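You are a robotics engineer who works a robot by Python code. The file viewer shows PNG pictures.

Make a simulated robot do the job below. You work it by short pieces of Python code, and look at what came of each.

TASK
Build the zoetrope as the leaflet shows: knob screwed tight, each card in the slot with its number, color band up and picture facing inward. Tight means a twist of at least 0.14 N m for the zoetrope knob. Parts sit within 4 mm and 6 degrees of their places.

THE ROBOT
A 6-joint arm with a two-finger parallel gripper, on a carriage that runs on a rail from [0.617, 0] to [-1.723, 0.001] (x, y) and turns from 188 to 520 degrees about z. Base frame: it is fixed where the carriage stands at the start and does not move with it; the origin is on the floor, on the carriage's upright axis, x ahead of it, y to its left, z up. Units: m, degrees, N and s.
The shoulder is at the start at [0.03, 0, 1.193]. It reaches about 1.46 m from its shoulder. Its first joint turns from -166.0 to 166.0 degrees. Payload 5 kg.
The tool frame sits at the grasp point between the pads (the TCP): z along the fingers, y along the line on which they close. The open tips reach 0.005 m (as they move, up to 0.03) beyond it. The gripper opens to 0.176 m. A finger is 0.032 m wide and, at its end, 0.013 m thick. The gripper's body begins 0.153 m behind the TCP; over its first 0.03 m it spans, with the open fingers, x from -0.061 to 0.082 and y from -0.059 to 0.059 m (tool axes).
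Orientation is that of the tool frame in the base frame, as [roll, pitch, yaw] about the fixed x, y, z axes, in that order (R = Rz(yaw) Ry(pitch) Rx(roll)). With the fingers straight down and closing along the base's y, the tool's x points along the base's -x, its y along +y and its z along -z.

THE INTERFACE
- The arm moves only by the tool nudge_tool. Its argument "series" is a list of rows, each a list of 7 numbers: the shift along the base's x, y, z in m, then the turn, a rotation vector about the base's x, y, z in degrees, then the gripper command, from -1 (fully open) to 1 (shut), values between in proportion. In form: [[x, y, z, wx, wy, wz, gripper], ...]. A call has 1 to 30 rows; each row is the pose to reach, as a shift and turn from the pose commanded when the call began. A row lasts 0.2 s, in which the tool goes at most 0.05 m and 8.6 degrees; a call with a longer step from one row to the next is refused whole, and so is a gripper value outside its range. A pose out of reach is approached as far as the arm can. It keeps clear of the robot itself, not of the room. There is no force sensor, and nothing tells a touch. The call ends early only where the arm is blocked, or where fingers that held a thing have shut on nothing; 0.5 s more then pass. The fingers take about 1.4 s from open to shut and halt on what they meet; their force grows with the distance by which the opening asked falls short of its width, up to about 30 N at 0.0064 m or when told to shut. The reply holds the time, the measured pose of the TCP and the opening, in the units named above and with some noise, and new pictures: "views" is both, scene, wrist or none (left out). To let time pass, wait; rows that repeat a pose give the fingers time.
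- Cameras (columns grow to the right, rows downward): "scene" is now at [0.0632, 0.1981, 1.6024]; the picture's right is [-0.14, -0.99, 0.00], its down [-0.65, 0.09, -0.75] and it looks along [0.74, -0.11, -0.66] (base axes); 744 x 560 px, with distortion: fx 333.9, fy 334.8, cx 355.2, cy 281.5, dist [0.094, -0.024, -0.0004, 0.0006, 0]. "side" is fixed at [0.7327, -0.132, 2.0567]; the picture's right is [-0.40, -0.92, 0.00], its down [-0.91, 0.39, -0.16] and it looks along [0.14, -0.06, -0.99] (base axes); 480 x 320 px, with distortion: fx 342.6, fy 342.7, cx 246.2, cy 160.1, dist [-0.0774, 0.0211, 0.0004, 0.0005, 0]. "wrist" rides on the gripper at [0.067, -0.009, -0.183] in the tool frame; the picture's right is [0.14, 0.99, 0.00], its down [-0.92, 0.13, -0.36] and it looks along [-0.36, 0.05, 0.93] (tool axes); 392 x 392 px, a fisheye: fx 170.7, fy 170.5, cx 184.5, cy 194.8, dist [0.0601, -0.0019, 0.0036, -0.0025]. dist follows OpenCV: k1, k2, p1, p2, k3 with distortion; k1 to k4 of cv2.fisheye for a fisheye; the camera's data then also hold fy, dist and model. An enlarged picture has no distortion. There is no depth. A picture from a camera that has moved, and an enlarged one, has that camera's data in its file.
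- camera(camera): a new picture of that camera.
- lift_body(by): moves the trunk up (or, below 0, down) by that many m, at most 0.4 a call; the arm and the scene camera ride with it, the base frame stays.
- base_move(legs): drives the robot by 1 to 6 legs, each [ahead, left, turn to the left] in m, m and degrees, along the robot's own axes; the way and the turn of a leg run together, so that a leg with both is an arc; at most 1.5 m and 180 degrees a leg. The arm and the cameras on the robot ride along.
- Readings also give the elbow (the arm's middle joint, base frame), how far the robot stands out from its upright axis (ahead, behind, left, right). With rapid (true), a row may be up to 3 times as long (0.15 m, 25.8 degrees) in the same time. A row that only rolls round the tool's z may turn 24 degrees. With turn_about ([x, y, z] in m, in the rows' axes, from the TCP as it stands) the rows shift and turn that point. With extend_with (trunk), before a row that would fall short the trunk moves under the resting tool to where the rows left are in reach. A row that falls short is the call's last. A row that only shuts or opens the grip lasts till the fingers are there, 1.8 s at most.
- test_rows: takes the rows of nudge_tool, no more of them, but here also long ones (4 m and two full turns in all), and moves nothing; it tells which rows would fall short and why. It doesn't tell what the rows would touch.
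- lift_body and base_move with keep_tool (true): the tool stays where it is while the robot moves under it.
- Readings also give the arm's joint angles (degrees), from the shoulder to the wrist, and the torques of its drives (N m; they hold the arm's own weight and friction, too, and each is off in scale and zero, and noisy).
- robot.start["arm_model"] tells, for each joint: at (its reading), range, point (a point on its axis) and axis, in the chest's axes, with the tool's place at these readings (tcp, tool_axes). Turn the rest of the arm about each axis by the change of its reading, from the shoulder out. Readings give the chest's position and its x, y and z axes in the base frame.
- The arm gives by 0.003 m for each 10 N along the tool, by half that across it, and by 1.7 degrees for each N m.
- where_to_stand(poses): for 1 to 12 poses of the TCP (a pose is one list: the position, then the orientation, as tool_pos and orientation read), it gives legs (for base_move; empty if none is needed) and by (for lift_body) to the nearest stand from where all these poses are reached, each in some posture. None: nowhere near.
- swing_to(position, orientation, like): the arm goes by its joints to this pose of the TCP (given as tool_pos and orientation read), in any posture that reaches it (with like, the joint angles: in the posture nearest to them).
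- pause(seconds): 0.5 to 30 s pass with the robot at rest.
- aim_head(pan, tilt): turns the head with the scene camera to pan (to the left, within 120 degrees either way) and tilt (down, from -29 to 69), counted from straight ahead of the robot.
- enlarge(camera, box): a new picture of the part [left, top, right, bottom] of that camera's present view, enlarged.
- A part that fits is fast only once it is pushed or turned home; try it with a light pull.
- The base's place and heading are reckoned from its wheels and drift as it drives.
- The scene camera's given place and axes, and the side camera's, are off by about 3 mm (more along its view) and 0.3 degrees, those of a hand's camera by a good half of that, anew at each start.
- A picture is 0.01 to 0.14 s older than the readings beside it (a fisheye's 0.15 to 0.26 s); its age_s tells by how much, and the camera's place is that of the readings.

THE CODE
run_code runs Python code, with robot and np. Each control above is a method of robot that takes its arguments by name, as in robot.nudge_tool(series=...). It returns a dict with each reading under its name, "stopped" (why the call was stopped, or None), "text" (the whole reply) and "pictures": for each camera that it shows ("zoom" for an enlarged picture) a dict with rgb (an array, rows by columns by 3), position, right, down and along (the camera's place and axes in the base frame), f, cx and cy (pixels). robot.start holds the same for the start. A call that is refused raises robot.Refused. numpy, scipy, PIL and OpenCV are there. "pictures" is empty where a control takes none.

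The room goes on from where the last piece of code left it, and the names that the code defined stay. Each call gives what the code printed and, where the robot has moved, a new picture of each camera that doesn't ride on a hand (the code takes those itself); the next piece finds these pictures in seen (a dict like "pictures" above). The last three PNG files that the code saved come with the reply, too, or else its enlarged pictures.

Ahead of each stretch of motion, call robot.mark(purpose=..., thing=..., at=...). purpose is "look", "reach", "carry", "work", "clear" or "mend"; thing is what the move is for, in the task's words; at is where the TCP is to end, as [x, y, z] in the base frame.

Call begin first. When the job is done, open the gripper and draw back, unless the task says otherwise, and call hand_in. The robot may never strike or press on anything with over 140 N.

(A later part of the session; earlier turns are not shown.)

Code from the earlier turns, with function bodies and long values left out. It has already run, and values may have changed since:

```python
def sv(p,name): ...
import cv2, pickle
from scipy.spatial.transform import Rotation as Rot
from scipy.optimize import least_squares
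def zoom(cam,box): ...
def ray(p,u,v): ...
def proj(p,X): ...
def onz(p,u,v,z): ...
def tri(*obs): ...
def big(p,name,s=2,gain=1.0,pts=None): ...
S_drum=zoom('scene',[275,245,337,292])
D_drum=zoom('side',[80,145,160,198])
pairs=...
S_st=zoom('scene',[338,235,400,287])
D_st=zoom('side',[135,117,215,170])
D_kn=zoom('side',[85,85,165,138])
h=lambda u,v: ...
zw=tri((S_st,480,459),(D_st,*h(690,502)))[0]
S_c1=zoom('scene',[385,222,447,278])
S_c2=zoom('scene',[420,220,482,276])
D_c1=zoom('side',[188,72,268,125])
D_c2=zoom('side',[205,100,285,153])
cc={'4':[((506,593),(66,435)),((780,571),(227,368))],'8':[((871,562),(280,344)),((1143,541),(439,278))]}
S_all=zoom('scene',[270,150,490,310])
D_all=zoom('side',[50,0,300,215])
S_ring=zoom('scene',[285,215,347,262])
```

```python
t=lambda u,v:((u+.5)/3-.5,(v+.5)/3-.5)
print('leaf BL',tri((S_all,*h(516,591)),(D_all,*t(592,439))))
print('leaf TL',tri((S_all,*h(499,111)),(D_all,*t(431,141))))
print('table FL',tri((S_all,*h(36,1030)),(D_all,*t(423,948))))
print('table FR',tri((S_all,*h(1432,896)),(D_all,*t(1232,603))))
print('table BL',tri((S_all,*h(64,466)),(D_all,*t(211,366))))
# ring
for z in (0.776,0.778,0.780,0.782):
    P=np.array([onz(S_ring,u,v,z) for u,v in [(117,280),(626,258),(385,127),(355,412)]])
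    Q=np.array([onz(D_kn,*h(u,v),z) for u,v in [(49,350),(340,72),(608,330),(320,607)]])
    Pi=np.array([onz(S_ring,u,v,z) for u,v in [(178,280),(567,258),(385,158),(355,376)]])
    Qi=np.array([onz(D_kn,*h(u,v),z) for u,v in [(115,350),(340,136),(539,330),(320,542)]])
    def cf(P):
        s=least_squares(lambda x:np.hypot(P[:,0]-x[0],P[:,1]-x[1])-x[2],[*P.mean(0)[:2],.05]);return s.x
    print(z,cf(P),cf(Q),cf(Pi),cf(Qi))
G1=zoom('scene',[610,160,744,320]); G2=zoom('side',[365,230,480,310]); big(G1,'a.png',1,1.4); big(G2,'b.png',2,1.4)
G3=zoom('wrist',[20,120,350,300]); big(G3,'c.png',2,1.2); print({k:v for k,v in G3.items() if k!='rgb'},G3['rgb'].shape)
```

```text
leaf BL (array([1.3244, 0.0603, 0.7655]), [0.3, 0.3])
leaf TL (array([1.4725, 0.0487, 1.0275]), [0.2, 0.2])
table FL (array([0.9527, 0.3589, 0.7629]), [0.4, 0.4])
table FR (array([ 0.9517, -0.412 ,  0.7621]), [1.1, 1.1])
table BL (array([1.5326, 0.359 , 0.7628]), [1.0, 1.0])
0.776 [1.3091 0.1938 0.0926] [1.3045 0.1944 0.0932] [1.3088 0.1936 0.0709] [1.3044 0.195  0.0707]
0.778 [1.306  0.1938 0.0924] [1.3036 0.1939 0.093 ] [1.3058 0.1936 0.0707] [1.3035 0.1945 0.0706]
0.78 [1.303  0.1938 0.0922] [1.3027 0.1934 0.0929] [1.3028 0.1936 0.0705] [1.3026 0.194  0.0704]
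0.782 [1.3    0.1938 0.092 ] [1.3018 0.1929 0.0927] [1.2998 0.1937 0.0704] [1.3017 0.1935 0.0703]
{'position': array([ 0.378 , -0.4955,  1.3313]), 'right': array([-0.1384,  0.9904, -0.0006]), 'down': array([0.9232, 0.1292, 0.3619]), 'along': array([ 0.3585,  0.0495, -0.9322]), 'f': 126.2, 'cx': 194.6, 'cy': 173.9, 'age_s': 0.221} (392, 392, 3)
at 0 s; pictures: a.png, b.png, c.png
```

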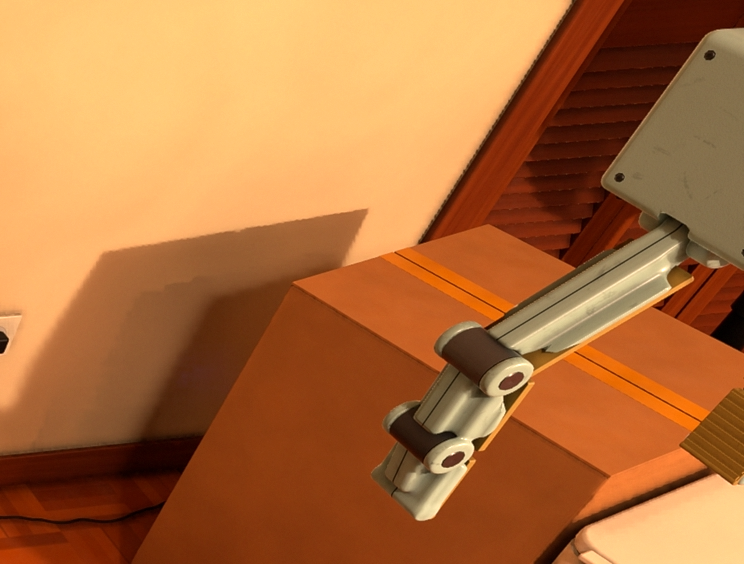

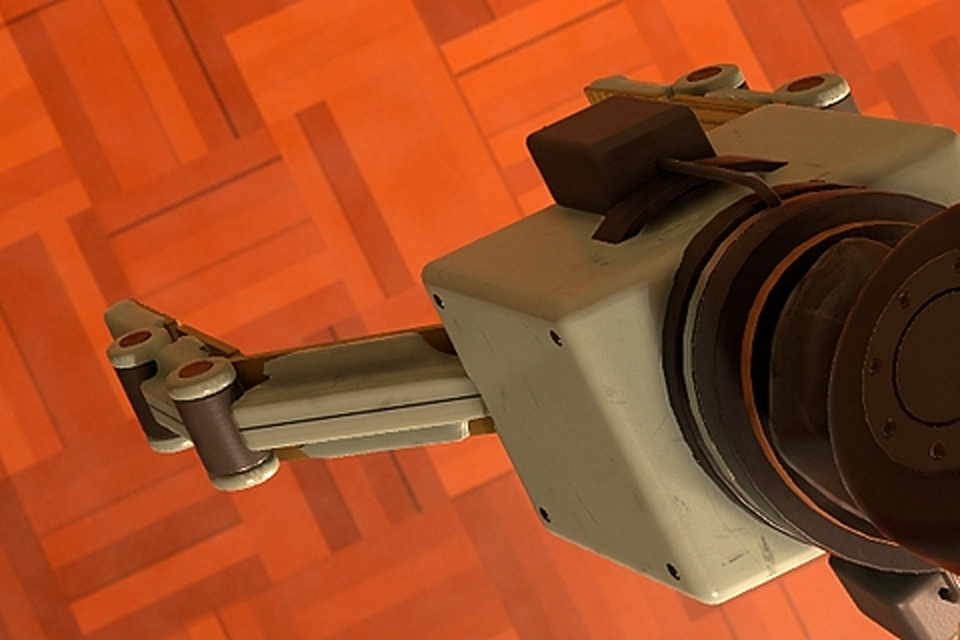

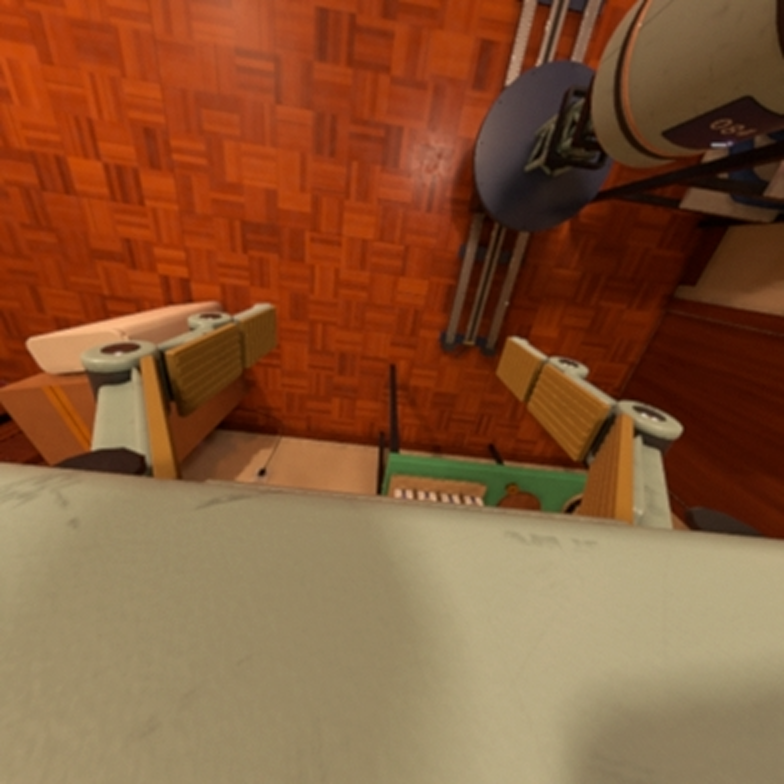

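```python
S_kn=zoom('scene',[325,220,387,267])
pre=dict(S_drum=S_drum,S_st=S_st,S_c1=S_c1,S_c2=S_c2,S_ring=S_ring,S_kn=S_kn)
robot.mark(purpose='reach',thing='washer',at=[1.009,-0.028,0.795])
r=robot.base_move(legs=[[0.38,0,0]]); print(r['text'])
p=r['pictures']['scene']; print({k:v for k,v in p.items() if k!='rgb'})
```

```text
clock: 2.7
tool_pos: [0.832, -0.4881, 1.1482]
orientation: [-179.9, 0.0, 179.8]
finger_gap: 0.176
joint angles: [49.4, 21.2, 0.0, 114.0, 0.0, 44.8, -49.4]
joint torques: [-1.11, -43.22, -2.53, -17.59, -0.43, 0.21, -0.19]
elbow: [0.5946, -0.21, 1.7834]
trunk travel left (down, up): [-0.16, 0.19]
robot x, y, heading: [0.3896, 0.0044, -0.1]
stands out: [0.517, 2.341, 0.347, 0.606]
chest position: [0.3878, 0.0006, 1.1942]
chest axes: [[1.0, -0.0031, -0.0001], [0.0031, 1.0, 0.0], [0.0001, 0.0, 1.0]]
head pan, tilt: [-8.1, 41.4]
{'position': array([0.4514, 0.1973, 1.6024]), 'right': array([-0.1445, -0.9895,  0.    ]), 'down': array([-0.6541,  0.0955, -0.7504]), 'along': array([ 0.7425, -0.1084, -0.661 ]), 'f': 333.9, 'cx': 355.2, 'cy': 281.5, 'fy': 334.8, 'dist': array([ 0.094 , -0.024 , -0.0004,  0.0006,  0.    ]), 'model': 'radial', 'age_s': 0.054}
at 3 s; pictures: scene, side, 030_zoom.png
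```

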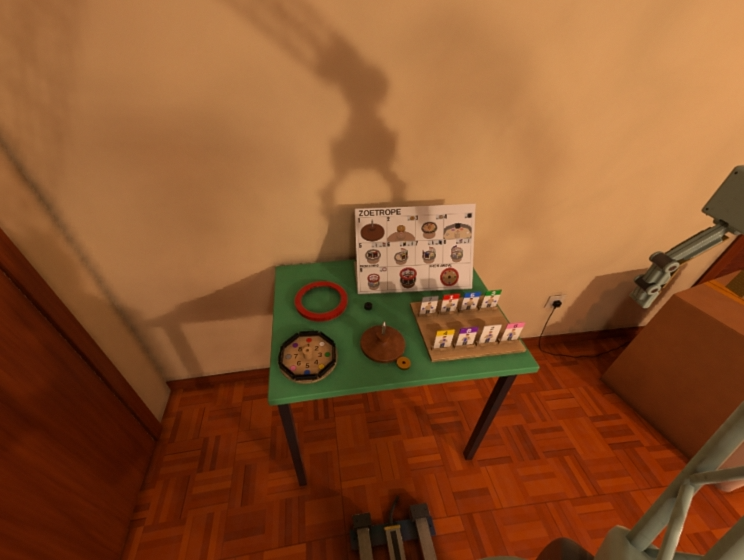

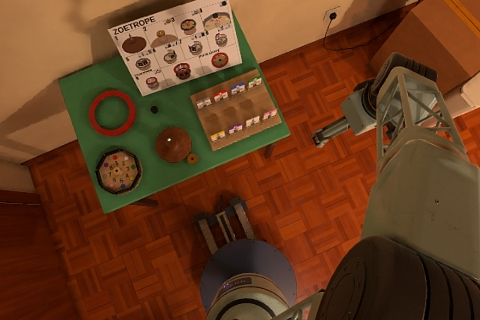

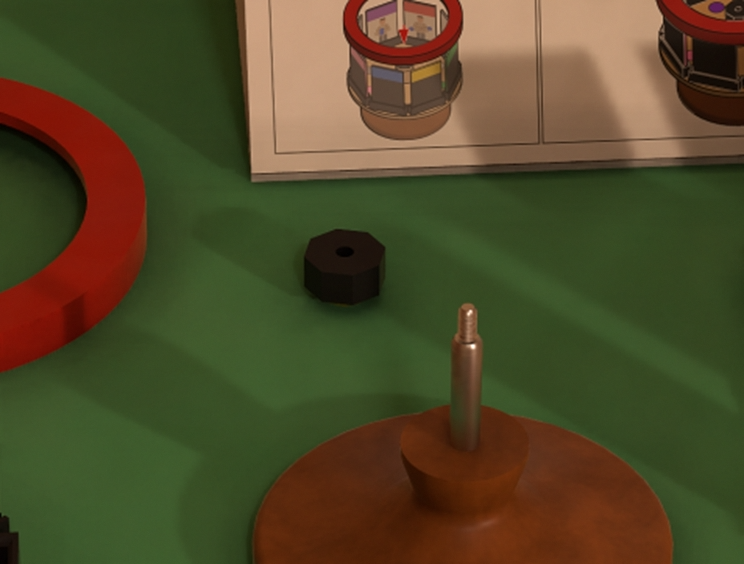

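```python
def fullproj(p,X):
    d=np.atleast_2d(X)-np.array(p['position'])
    c=np.stack([d@p['right'],d@p['down'],d@p['along']],-1)
    K=np.array([[p['f'],0,p['cx']],[0,p.get('fy',p['f']),p['cy']],[0,0,1.]])
    if p.get('model')=='fisheye':
        return cv2.fisheye.projectPoints(c.reshape(-1,1,3),np.zeros(3),np.zeros(3),K,np.array(p['dist'],float))[0].reshape(-1,2)
    return cv2.projectPoints(c,np.zeros(3),np.zeros(3),K,np.array(p['dist'],float))[0].reshape(-1,2)
CAM={'scene':seen['scene'],'side':seen['side']}
def zat(cam,X,w):
    p=CAM[cam] if cam!='wrist' else robot.camera(camera='wrist')['pictures']['wrist']
    u,v=fullproj(p,np.array(X,float))[0]; H,W=p['rgb'].shape[:2]; hh=w*H/W
    u=np.clip(u,w/2,W-w/2); v=np.clip(v,hh/2,H-hh/2)
    return zoom(cam,[round(u-w/2),round(v-hh/2),round(u+w/2),round(v+hh/2)])
S2_drum=zat('scene',[1.076,.25,.775],80); S2_st=zat('scene',[1.075,.005,.80],80); S2_kn=zat('scene',[1.248,.035,.775],40)
big(S2_drum,'a.png',2,1.8); big(S2_st,'b.png',2,1.6); big(S2_kn,'c.png',1,3)
```

```text
at 3 s; pictures: a.png, b.png, c.png
```

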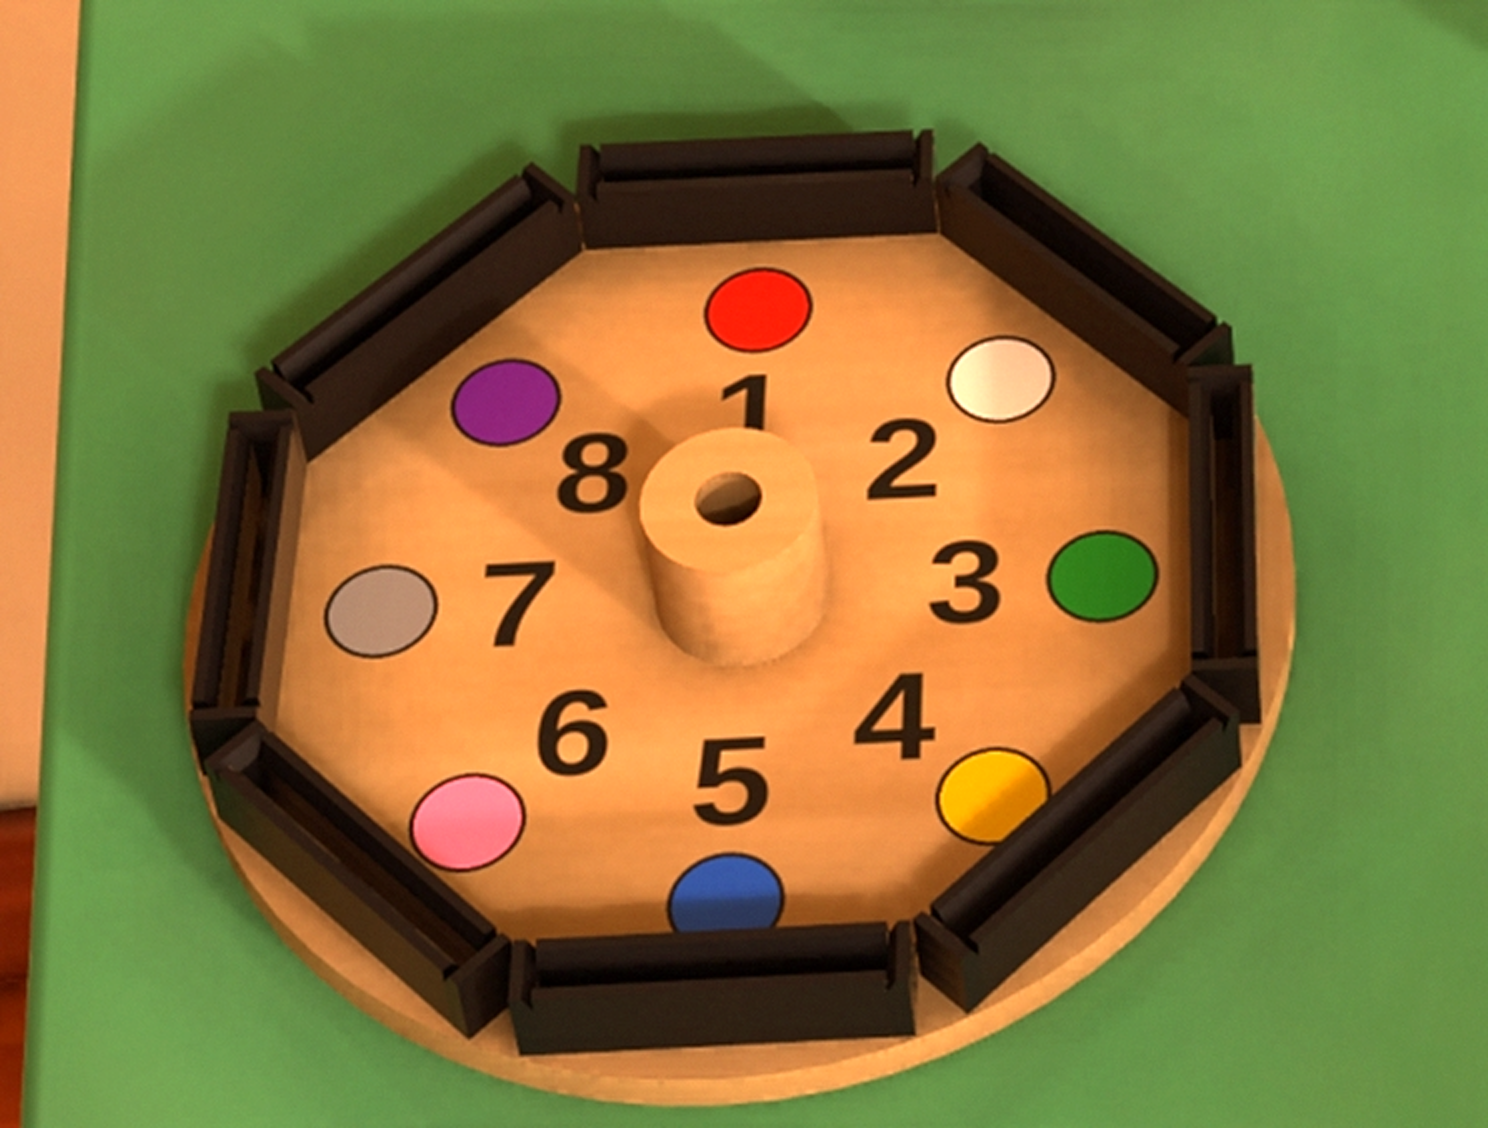

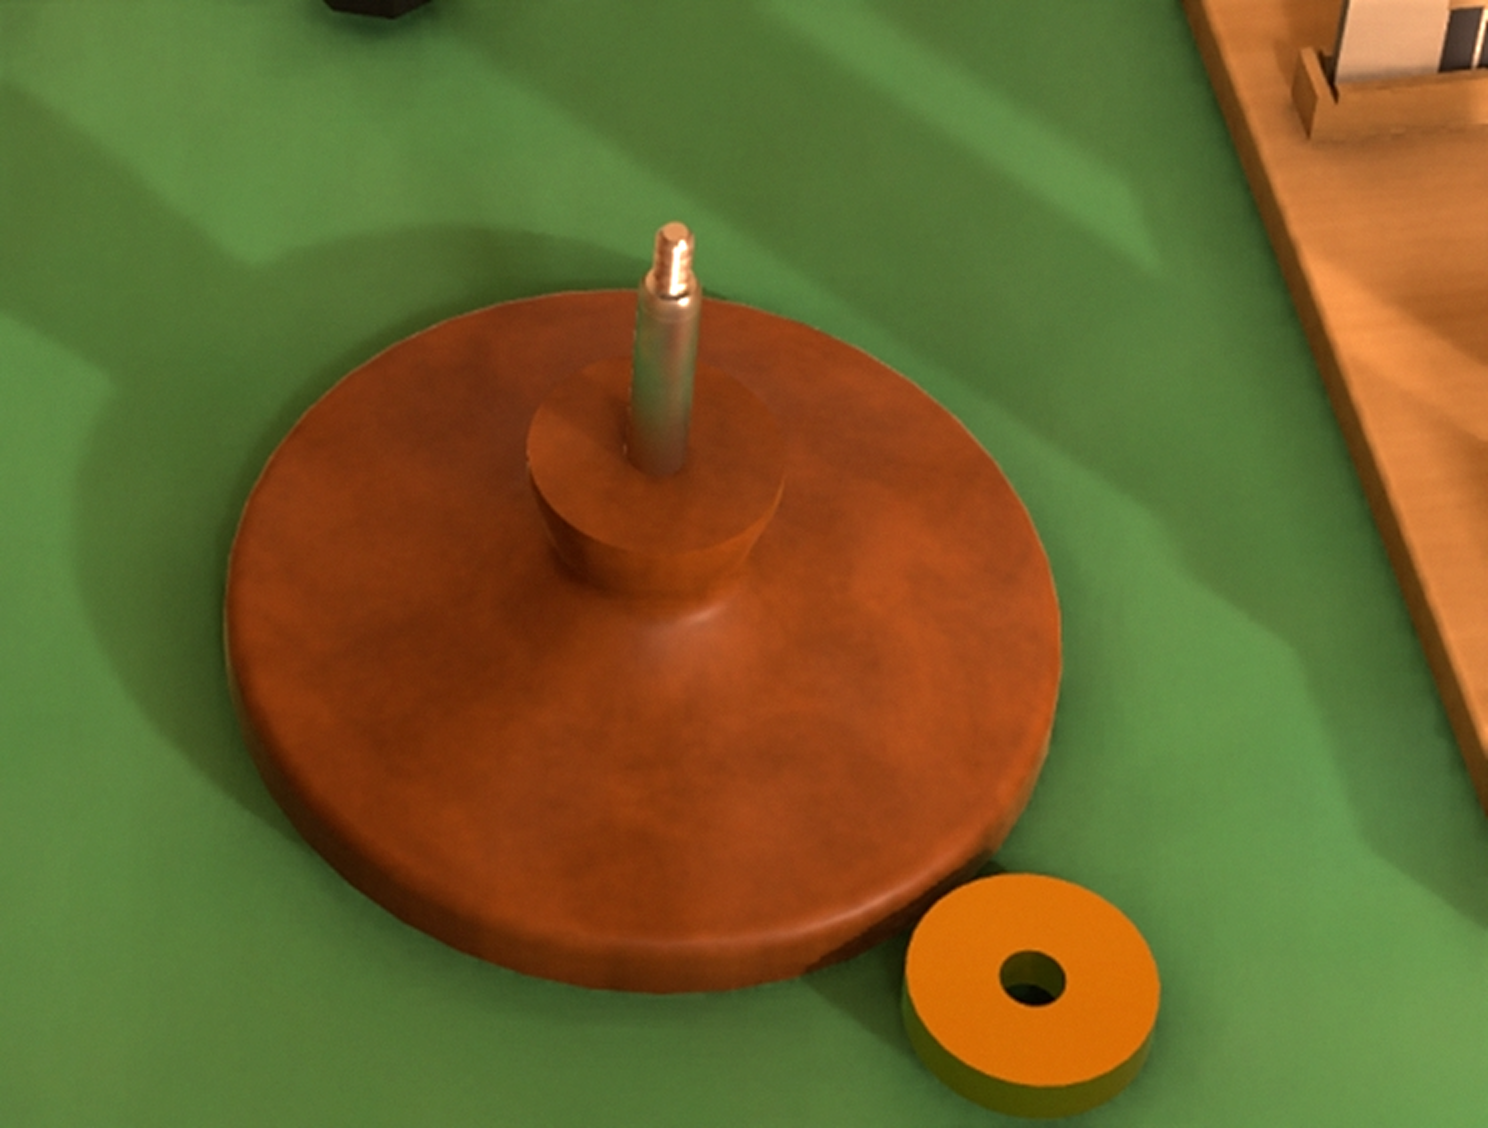

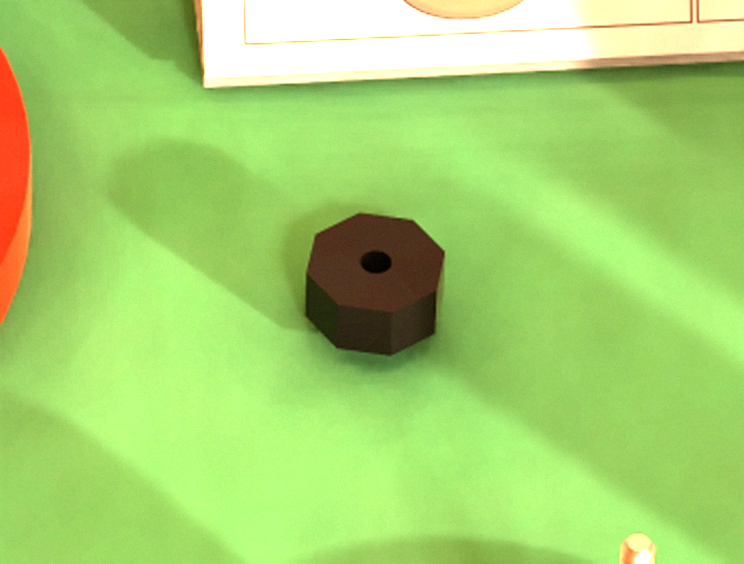

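```python
dots2={'1':(758.5,309.5),'2':(1001,379),'3':(1102.5,576),'7':(381,610.5),'8':(506,402),'6':(468,822),'4':(994,795.5)}
Pd={k:onz(S2_drum,*h(*v),0.7695) for k,v in dots2.items()}
for k in Pd: print(k,Pd[k])
C=(Pd['3']+Pd['7']+Pd['2']+Pd['6']+Pd['4']+Pd['8'])/6; e1=(Pd['1']-C)/np.linalg.norm(Pd['1']-C); e2=np.cross([0,0,1],e1)
print('C',C,np.degrees(np.arctan2(e1[1],e1[0])),[np.linalg.norm(Pd[k]-C) for k in Pd])
def loc(X): return np.array([(X-C)@e1,(X-C)@e2,X[2]-C[2]])*1000
def hgt(p,u,v,xy):
    o,d=ray(p,u,v); s=((np.array(xy[:2])-o[:2])@d[:2])/(d[:2]@d[:2]); return o+s*d
print('hub top',loc(hgt(S2_drum,*h(728,498),C)))
for n,uv,uvt in [('s1 in L',(585,248),(579,184)),('s1 in R',(937,232),(934,168)),('s5 out L',(520,1055),(510,1001)),('s5 out R',(915,1034),(913,980)),('s3',(1261,722),(1256,659))]:
    X=onz(S2_drum,*h(*uv),0.7695); print(n,loc(X),loc(hgt(S2_drum,*h(*uvt),X)))
for n,uv in [('s1 back top L',(580,145)),('s1 back top R',(932,130)),('s1 wall L',(600,145)),('s1 wall R',(913,131)),('s3 a',(1189,367)),('s3 b',(1251,365)),('s3 slot a',(1212,500)),('s3 slot b',(1240,500))]:
    print(n,loc(onz(S2_drum,*h(*uv),0.7695+.017)))
print('drum edge',loc(onz(S2_drum,*h(1297,580),0.7695)))
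print('hub',loc(onz(S2_drum,*h(639,503),0.7945)),loc(onz(S2_drum,*h(818,495),0.7945)),loc(onz(S2_drum,*h(694,499),0.7945)),loc(onz(S2_drum,*h(762,497),0.7945)))
print('washer',onz(S2_st,*h(1032.5,978),0.7713),'pin',onz(S2_st,*h(675,232),0.8656),'seat',onz(S2_st,*h(656,456),0.8114),'knob',onz(S2_kn,376,262,0.7806))
pin=onz(S2_st,*h(656,456),0.8114)
print('pin d',np.linalg.norm(hgt(S2_st,*h(634,350),pin)-hgt(S2_st,*h(698,354),pin)),'thread d',np.linalg.norm(hgt(S2_st,*h(654,255),pin)-hgt(S2_st,*h(694,257),pin)),'shoulder',hgt(S2_st,*h(671,283),pin))
kv=np.array([onz(S2_kn,u,v,0.7806) for u,v in [(360,212),(413,220),(445,253),(437,291),(392,312),(338,305),(306,272),(315,234)]]); kc=kv.mean(0)
print(kc,np.linalg.norm(kv-kc,axis=1),np.degrees(np.arctan2(*(kv-kc)[:,[1,0]].T))%45, hgt(S2_kn,390,355,kv[4]))
print('washer bottom',hgt(S2_st,*h(1040,1118),onz(S2_st,*h(1046,1085),0.7713)))
L1=zoom('scene',[350,200,420,253]); L2=zoom('scene',[410,200,480,253]); L3=zoom('scene',[385,245,465,300]);big(L1,'a.png',1,1.3);big(L2,'b.png',1,1.3);big(L3,'c.png',1,1.5)
```

```text
1 [1.1339 0.2445 0.7695]
2 [1.1134 0.2052 0.7695]
3 [1.0712 0.1918 0.7695]
7 [1.0812 0.3071 0.7695]
8 [1.1205 0.2868 0.7695]
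6 [1.039  0.2936 0.7695]
4 [1.032  0.212  0.7695]
C [1.0762 0.2494 0.7695] -4.8638772355041615 [np.float64(0.057891245820160656), np.float64(0.057773211300018924), np.float64(0.057856441256506345), np.float64(0.05794179990136095), np.float64(0.057909525111319235), np.float64(0.057779066599284994), np.float64(0.05790615620509235)]
hub top [-0.0076  0.045  24.9625]
s1 in L [72.9051 29.9656  0.    ] [73.0578 29.1783 16.5085]
s1 in R [ 72.7979 -29.5918   0.    ] [ 72.8729 -30.2857  16.6064]
s5 out L [-82.8592  29.7927   0.    ] [-82.814   29.6127  14.4223]
s5 out R [-82.821  -29.6863   0.    ] [-82.7152 -30.4472  14.2599]
s3 [-29.7188 -82.9561   0.    ] [-29.7243 -82.8111  16.6805]
s1 back top L [81.1638 29.4793 17.    ]
s1 back top R [ 80.8923 -29.7977  17.    ]
s1 wall L [80.9608 26.1071 17.    ]
s1 wall R [ 80.865  -26.5921  17.    ]
s3 a [ 27.9562 -72.8234  17.    ]
s3 b [ 27.7575 -82.9352  17.    ]
s3 slot a [  1.0338 -76.2819  17.    ]
s3 slot b [  0.7645 -80.7563  17.    ]
drum edge [ -2.775  -89.2172   0.    ]
hub [-0.1666 14.0708 25.    ] [ -0.3069 -14.1838  25.    ] [ 0.0919  5.4116 25.    ] [-0.1646 -5.333  25.    ]
washer [ 1.0095 -0.0278  0.7713] pin [1.09   0.0183 0.8656] seat [1.0898 0.0183 0.8114] knob [1.2483 0.0355 0.7806]
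pin d 0.010224208059729045 thread d 0.006292610085255906 shoulder [1.0898 0.0183 0.8537]
[1.2483 0.0356 0.7806] [0.0152 0.015  0.0149 0.0151 0.0148 0.015  0.015  0.0151] [2.7065 3.268  2.1052 2.7124 3.1841 3.3939 2.8598 3.1879] [1.2335 0.0348 0.7677]
washer bottom [ 0.9899 -0.0248  0.7624]
at 3 s; pictures: a.png, b.png, c.png
```

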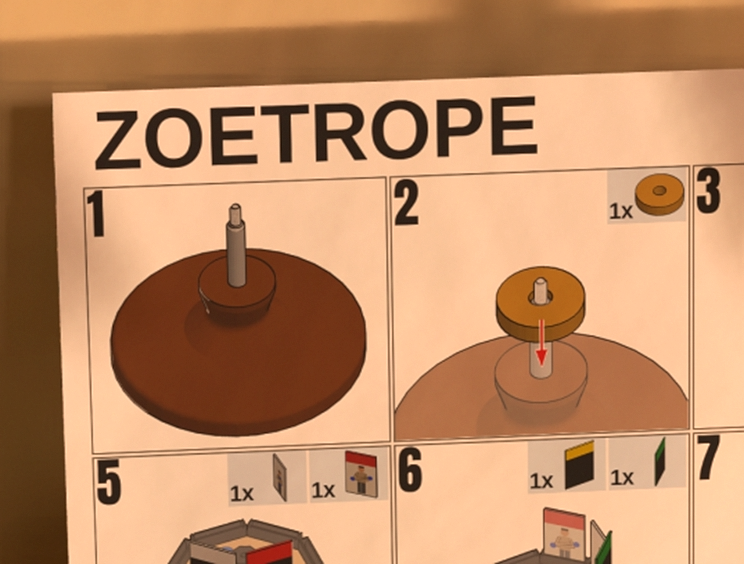

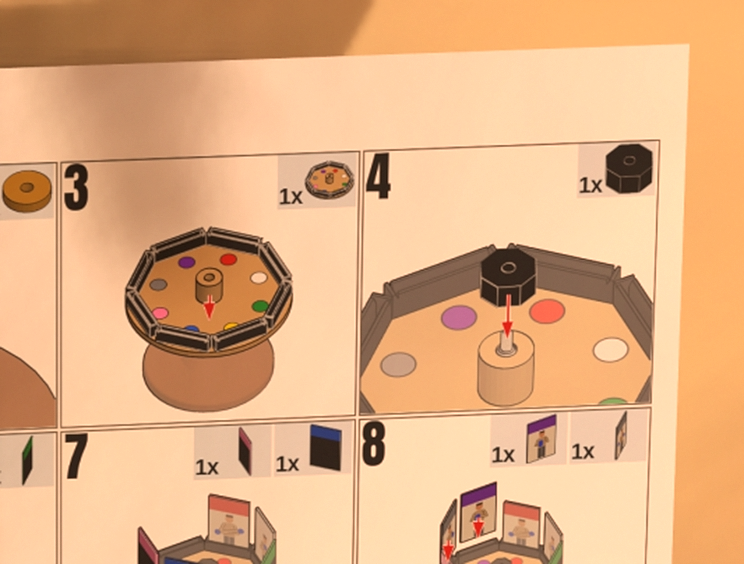

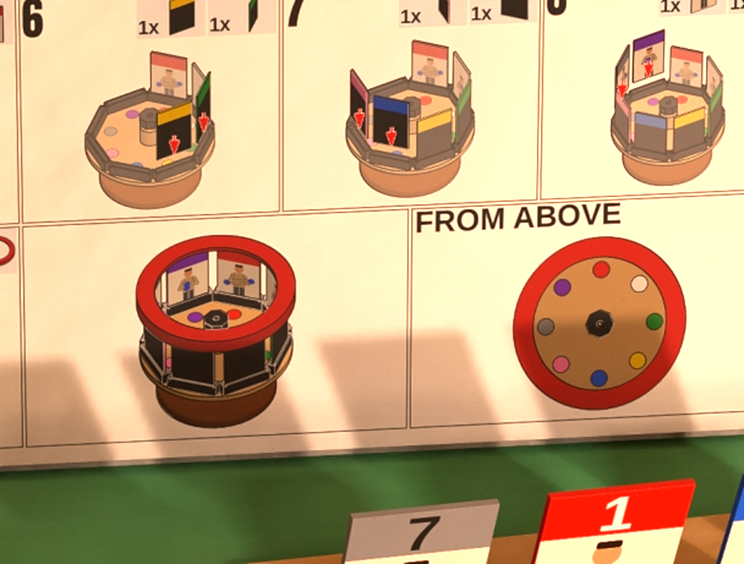

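```python
S2_c1=zat('scene',[1.18,-.255,.82],100); S2_c2=zat('scene',[1.04,-.255,.82],110); S2_ring=zat('scene',[1.303,.1936,.775],70)
cmd=np.array([0.832,-0.4881,1.1482,-0.2,0.176])  # x,y,z,psi,gap
last=r; LOG=[]
def gcmd(gap): return float(np.clip(1-2*gap/0.176,-1,1))
def Rt(o): return Rot.from_euler('xyz',o,degrees=True).as_matrix()
def torows(P):
    return [[*(float(a) for a in (p[:3]-cmd[:3])),0.,0.,float(p[3]-cmd[3]),gcmd(p[4])] for p in P]
def send(P,show=True,**kw):
    global cmd,last
    P=[np.array(p,float) for p in P]
    for i in range(0,len(P),30):
        Q=P[i:i+30]
        r=robot.nudge_tool(series=torows(Q),**kw); last=r; cmd=Q[-1].copy(); LOG.append((cmd.copy(),r))
        if r['stopped']: print('STOPPED',r['text']); break
    if show: st()
    return r
def st():
    r=last; o=r['orientation']
    print('t',r['clock'],'cmd',cmd,'err mm',(np.array(r['tool_pos'])-cmd[:3])*1000,'ori',o,'psi %.1f'%((o[2])%360-180),'gap',r['finger_gap'],'\n  j',r['joint angles'],'tq',r['joint torques'])
def plan(W,blend=0.04,v=0.045,w=8.2,ramp=2.5,start=None):
    W=[np.array(cmd if start is None else start,float)]+[np.array(x,float) for x in W]
    pts=[W[0]]
    for i in range(1,len(W)-1):
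        a,b,c=W[i-1],W[i],W[i+1]; la=np.linalg.norm((b-a)[:3])+1e-9; lc=np.linalg.norm((c-b)[:3])+1e-9
        bl=blend[i-1] if np.ndim(blend) else blend
        p0=b+(a-b)*min(bl/la,.5 if i>1 else 1); p2=b+(c-b)*min(bl/lc,.5 if i<len(W)-2 else 1)
        for s in np.linspace(0,1,15): pts.append((1-s)**2*p0+2*s*(1-s)*b+s*s*p2)
    pts.append(W[-1]); pts=np.array(pts); d=np.diff(pts,axis=0)
    ds=np.maximum.reduce([np.linalg.norm(d[:,:3],axis=1)/v,np.abs(d[:,3])/w,np.full(len(d),1e-9)])
    S=np.r_[0,np.cumsum(ds)]; L=S[-1]
    n=max(2,int(np.ceil(L+ramp))) if L>ramp else max(2,int(np.ceil(2*np.sqrt(L*ramp))))
    k=np.arange(n)+.5; sp=np.minimum(1,np.minimum(k,n-k)/ramp); s=np.cumsum(sp)/sp.sum()*L
    return [np.array([np.interp(x,S,pts[:,j]) for j in range(5)]) for x in s]
P=plan([[1.009,-0.028,0.98,29.7,0.06],[1.009,-0.028,0.86,29.7,0.06]],blend=0.08)
print(len(P)); print(robot.test_rows(series=torows(P))['text'])
robot.mark(purpose='reach',thing='washer',at=[1.009,-0.028,0.795])
r=send(P,views='both')
big(r['pictures']['wrist'],'a.png',2,1.3)
```

```text
17
every row is in reach
t 6.5 cmd [ 1.009 -0.028  0.86  29.7    0.06 ] err mm [ 1.7 -1.3 -1.4] ori [-179.7, 0.0, -150.4] psi 29.6 gap 0.0604 
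  j [2.3, 41.8, 0.0, 128.3, -1.5, 9.8, -30.7] tq [-0.09, -51.21, -2.09, -3.66, -0.51, -0.02, 0.02]
at 7 s; pictures: scene, side, a.png
```

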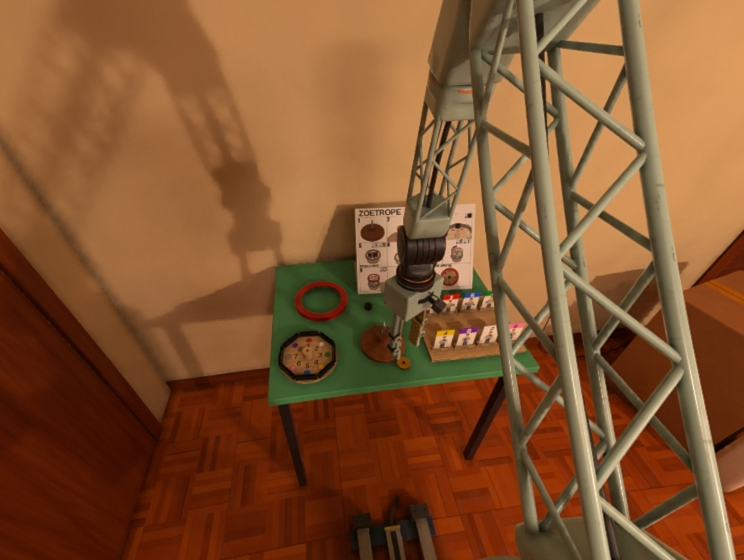

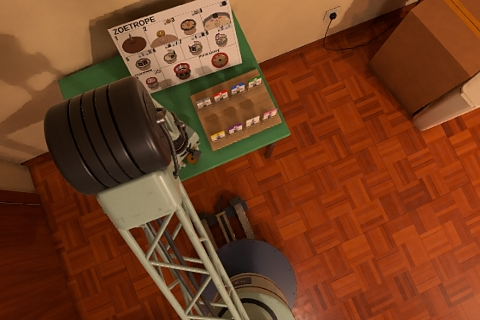

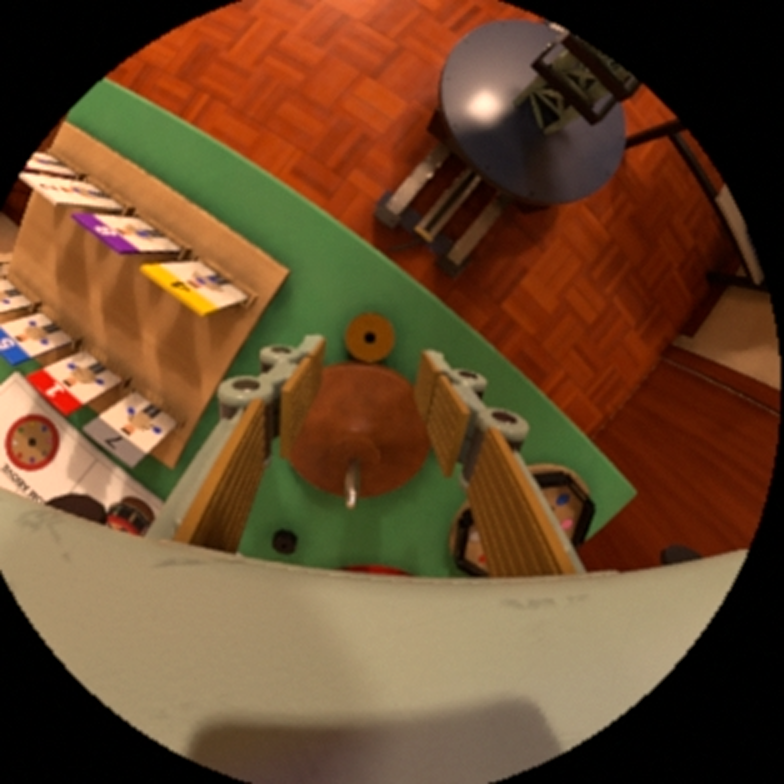

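```python
print(r['text'])
def tool(r=None):
    r=r or last; return np.array(r['tool_pos']),Rt(r['orientation'])
W1=zoom('wrist',[145,135,225,215]); W1b=zoom('wrist',[130,205,200,275]); S3=zat('scene',[1.009,-.028,.83],90); T1=tool()
big(W1,'a.png',3,1.5); big(W1b,'b.png',3,1.5); big(S3,'c.png',2,1.5)
for p in (W1,W1b,S3): print({k:v for k,v in p.items() if k!='rgb'})
```

```text
clock: 6.5
tool_pos: [1.0107, -0.0293, 0.8586]
orientation: [-179.7, 0.0, -150.4]
finger_gap: 0.0604
joint angles: [2.3, 41.8, 0.0, 128.3, -1.5, 9.8, -30.7]
joint torques: [-0.09, -51.21, -2.09, -3.66, -0.51, -0.02, 0.02]
elbow: [0.8826, -0.02, 1.6482]
joints allow a turn about the tool's z of: [200.0, -140.0]
trunk travel left (down, up): [-0.16, 0.19]
robot x, y, heading: [0.3901, 0.0044, -0.1]
stands out: [0.686, 2.341, 0.347, 0.247]
chest position: [0.3882, 0.0005, 1.1942]
chest axes: [[1.0, -0.0032, -0.0001], [0.0032, 1.0, 0.0001], [0.0001, -0.0001, 1.0]]
head pan, tilt: [-8.1, 41.4]
{'position': array([ 0.9567, -0.0684,  1.0418]), 'right': array([-0.6107,  0.7918, -0.0047]), 'down': array([0.737 , 0.5706, 0.3622]), 'along': array([ 0.2894,  0.2178, -0.9321]), 'f': 795.8, 'cx': 193.4, 'cy': 294.5, 'age_s': 0.224}
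{'position': array([ 0.9567, -0.0684,  1.0418]), 'right': array([-0.6107,  0.7918, -0.0047]), 'down': array([0.737 , 0.5706, 0.3622]), 'along': array([ 0.2894,  0.2178, -0.9321]), 'f': 858.9, 'cx': 304.6, 'cy': -52.0, 'age_s': 0.224}
{'position': array([0.4519, 0.1972, 1.6025]), 'right': array([-0.1446, -0.9895, -0.0001]), 'down': array([-0.6541,  0.0956, -0.7504]), 'along': array([ 0.7425, -0.1084, -0.661 ]), 'f': 2784.5, 'cx': -48.2, 'cy': -282.9, 'age_s': 0.038}
at 7 s; pictures: a.png, b.png, c.png
```

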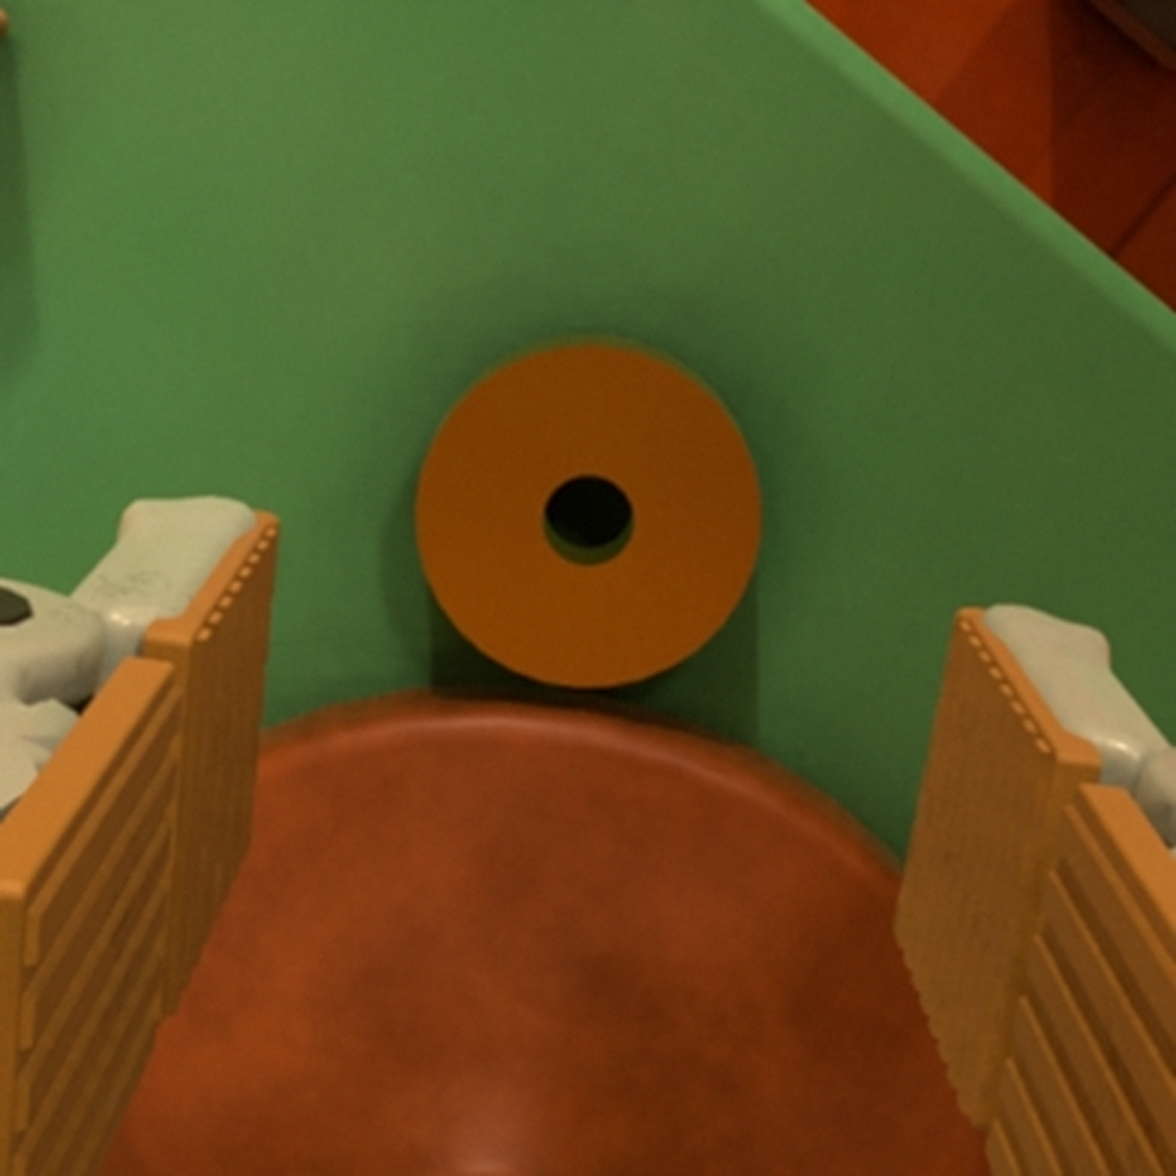

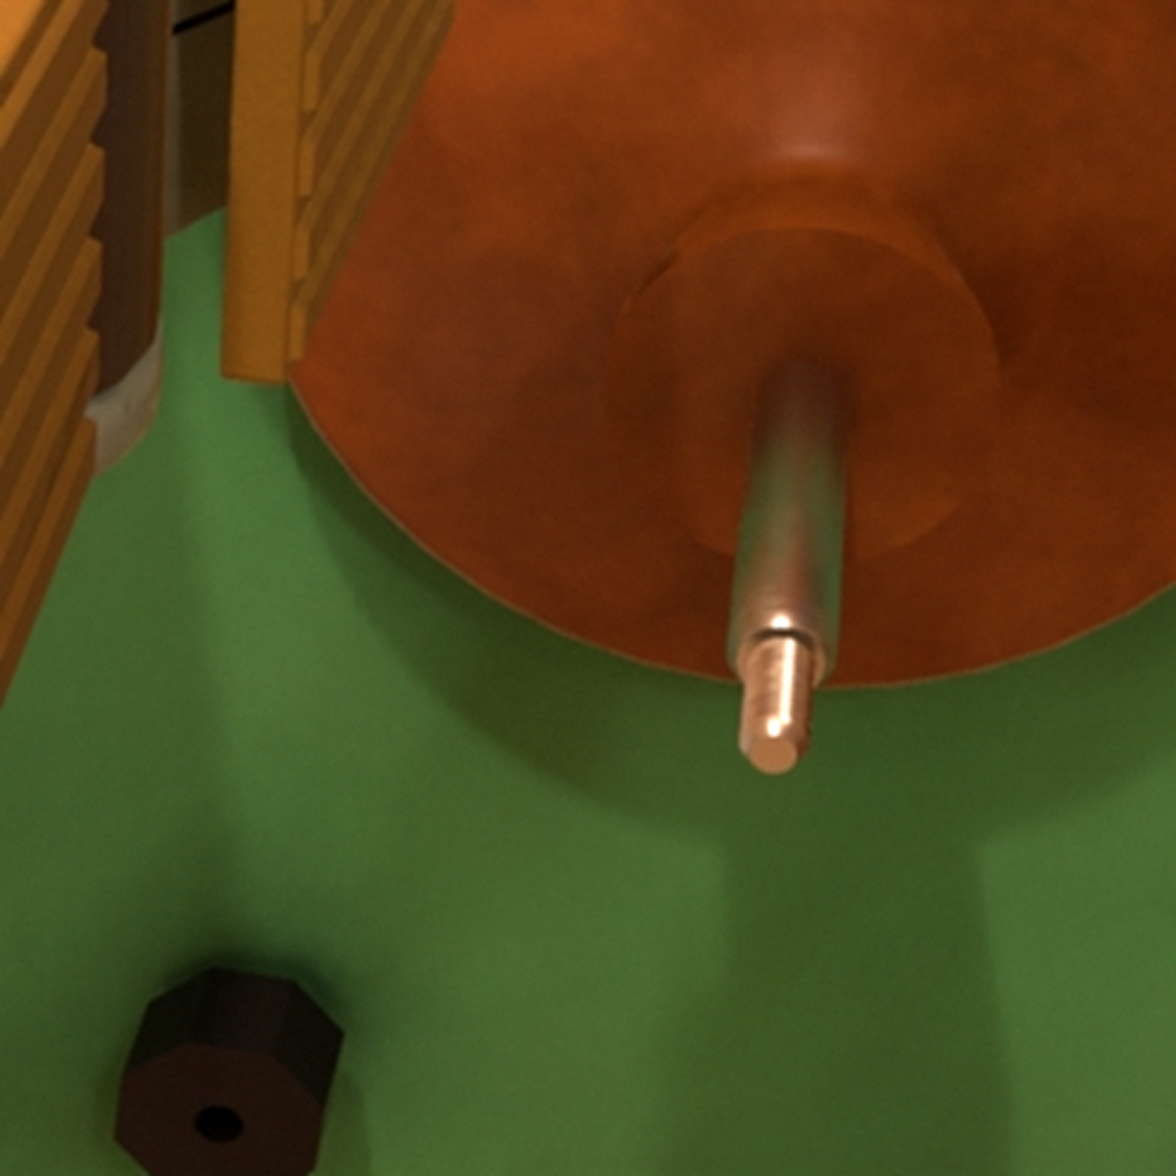

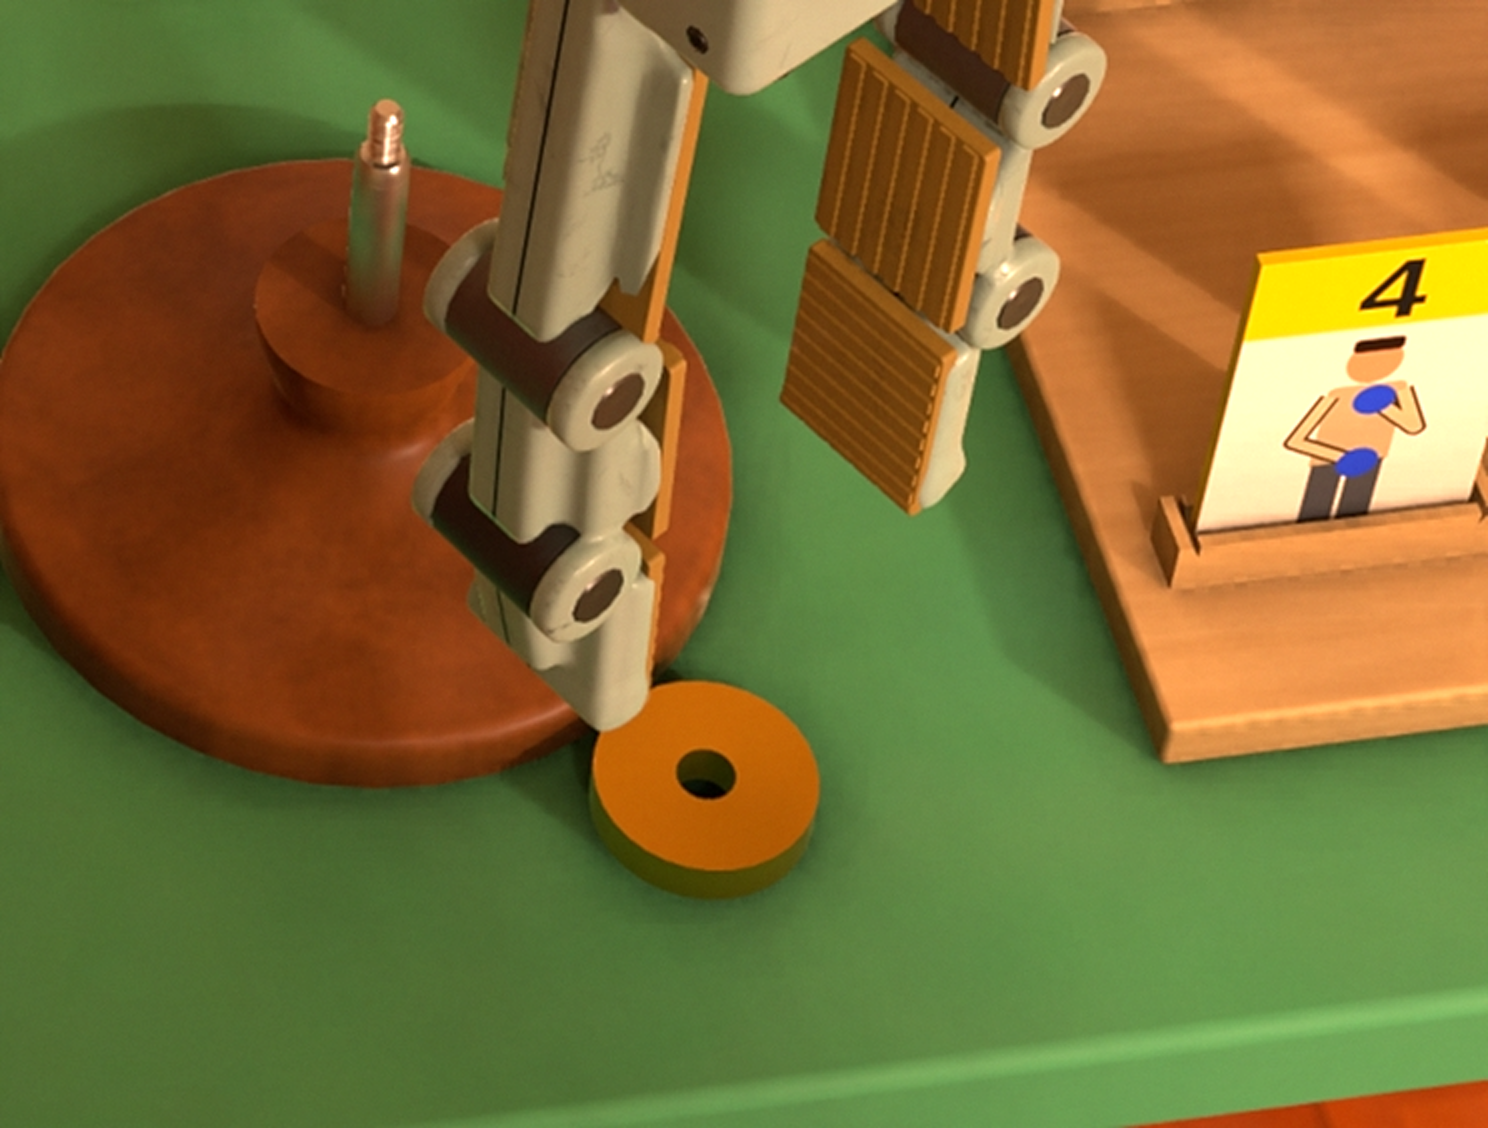

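```python
def intool(X,T=None):
    p,R=T or tool(); return R.T@(np.array(X)-p)*1000
for n,a,b,Wp in [('washer',(706,774),(588.5,519),W1),('pin',(387,108),(773,752),W1b),('padnear',(910,515),(278,517),W1),('padfar',(780,400),(251,850),W1),('padtopnear',(942,362),(190,645),W1)]:
    X,e=tri((S3,*h(*a)),(Wp,*t(*b))); print(n,X,e,intool(X))
print('wrist only: washer',onz(W1,*t(588.5,519),0.7713),'pin',onz(W1b,*t(773,752),.8656),'knob',onz(W1b,*t(218,1123),.7806))
print('washer dia',np.linalg.norm(onz(W1,*t(415,519),0.7713)-onz(W1,*t(762,519),0.7713)))
def ontool(p,u,v,ax,val,T=None):
    P,R=T or tool(); o,d=ray(p,u,v); o=R.T@(o-P); d=R.T@d; return (o+d*(val-o[ax])/d[ax])*1000
for z in (0.02,0.025,0.03):
    print(z,[ontool(W1,*t(*uv),2,z) for uv in [(278,517),(251,850),(957,612),(896,930)]])
```

```text
washer [ 1.0064 -0.0298  0.7723] [3.0, 3.0] [ 3.9871  2.191  86.2705]
pin [1.0907 0.017  0.861 ] [2.5, 2.5] [-92.4295   0.7679  -2.3748]
padnear [ 1.0115 -0.0603  0.8344] [2.4, 2.4] [ 14.613  -27.2459  24.3486]
padfar [ 1.0395 -0.0446  0.8332] [2.2, 2.2] [-17.4317 -27.3957  25.5679]
padtopnear [ 1.0134 -0.0614  0.8727] [2.2, 2.2] [ 13.474  -29.3032 -13.9027]
wrist only: washer [ 1.0046 -0.032   0.7713] pin [1.0843 0.0138 0.8656] knob [1.2419 0.0313 0.7806]
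washer dia 0.039809585446192806
0.02 [array([ 17.9422, -27.7156,  20.    ]), array([-12.9094, -27.2556,  20.    ]), array([17.8599, 31.8611, 20.    ]), array([-12.4507,  32.211 ,  20.    ])]
0.025 [array([ 16.7529, -28.1939,  25.    ]), array([-14.858 , -27.7225,  25.    ]), array([16.6686, 32.8491, 25.    ]), array([-14.388 ,  33.2076,  25.    ])]
0.03 [array([ 15.5636, -28.6721,  30.    ]), array([-16.8066, -28.1894,  30.    ]), array([15.4772, 33.8371, 30.    ]), array([-16.3253,  34.2042,  30.    ])]
at 7 s; pictures: none, as the robot has not moved
```

```python
def camT(p): return np.array(p['position'],float), np.stack([p['right'],p['down'],p['along']],1)
def orth(R):
    U,_,V=np.linalg.svd(R); return U@V
T0=(np.array(robot.start['tool_pos']),Rt(robot.start['orientation']))
for p,T in ((G3,T0),(W1,T1)):
    c,R=camT(p); print(T[1].T@(c-T[0]),'\n',T[1].T@R)
W1c=zoom('wrist',[10,90,160,240]); big(W1c,'a.png',3,1.3)
W1d=zoom('wrist',[220,215,330,295]); big(W1d,'b.png',3,1.3)
big(S2_c2,'c.png',2,1.3)
```

```text
[ 0.0675 -0.009  -0.1835] 
 [[ 0.1367 -0.9234 -0.3586]
 [ 0.9906  0.1282  0.0472]
 [ 0.0023 -0.3617  0.9323]]
[ 0.0663 -0.0083 -0.1832] 
 [[ 0.1399 -0.9227 -0.3592]
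 [ 0.9901  0.1302  0.0513]
 [-0.0005 -0.3629  0.9318]]
at 7 s; pictures: a.png, b.png, c.png
```

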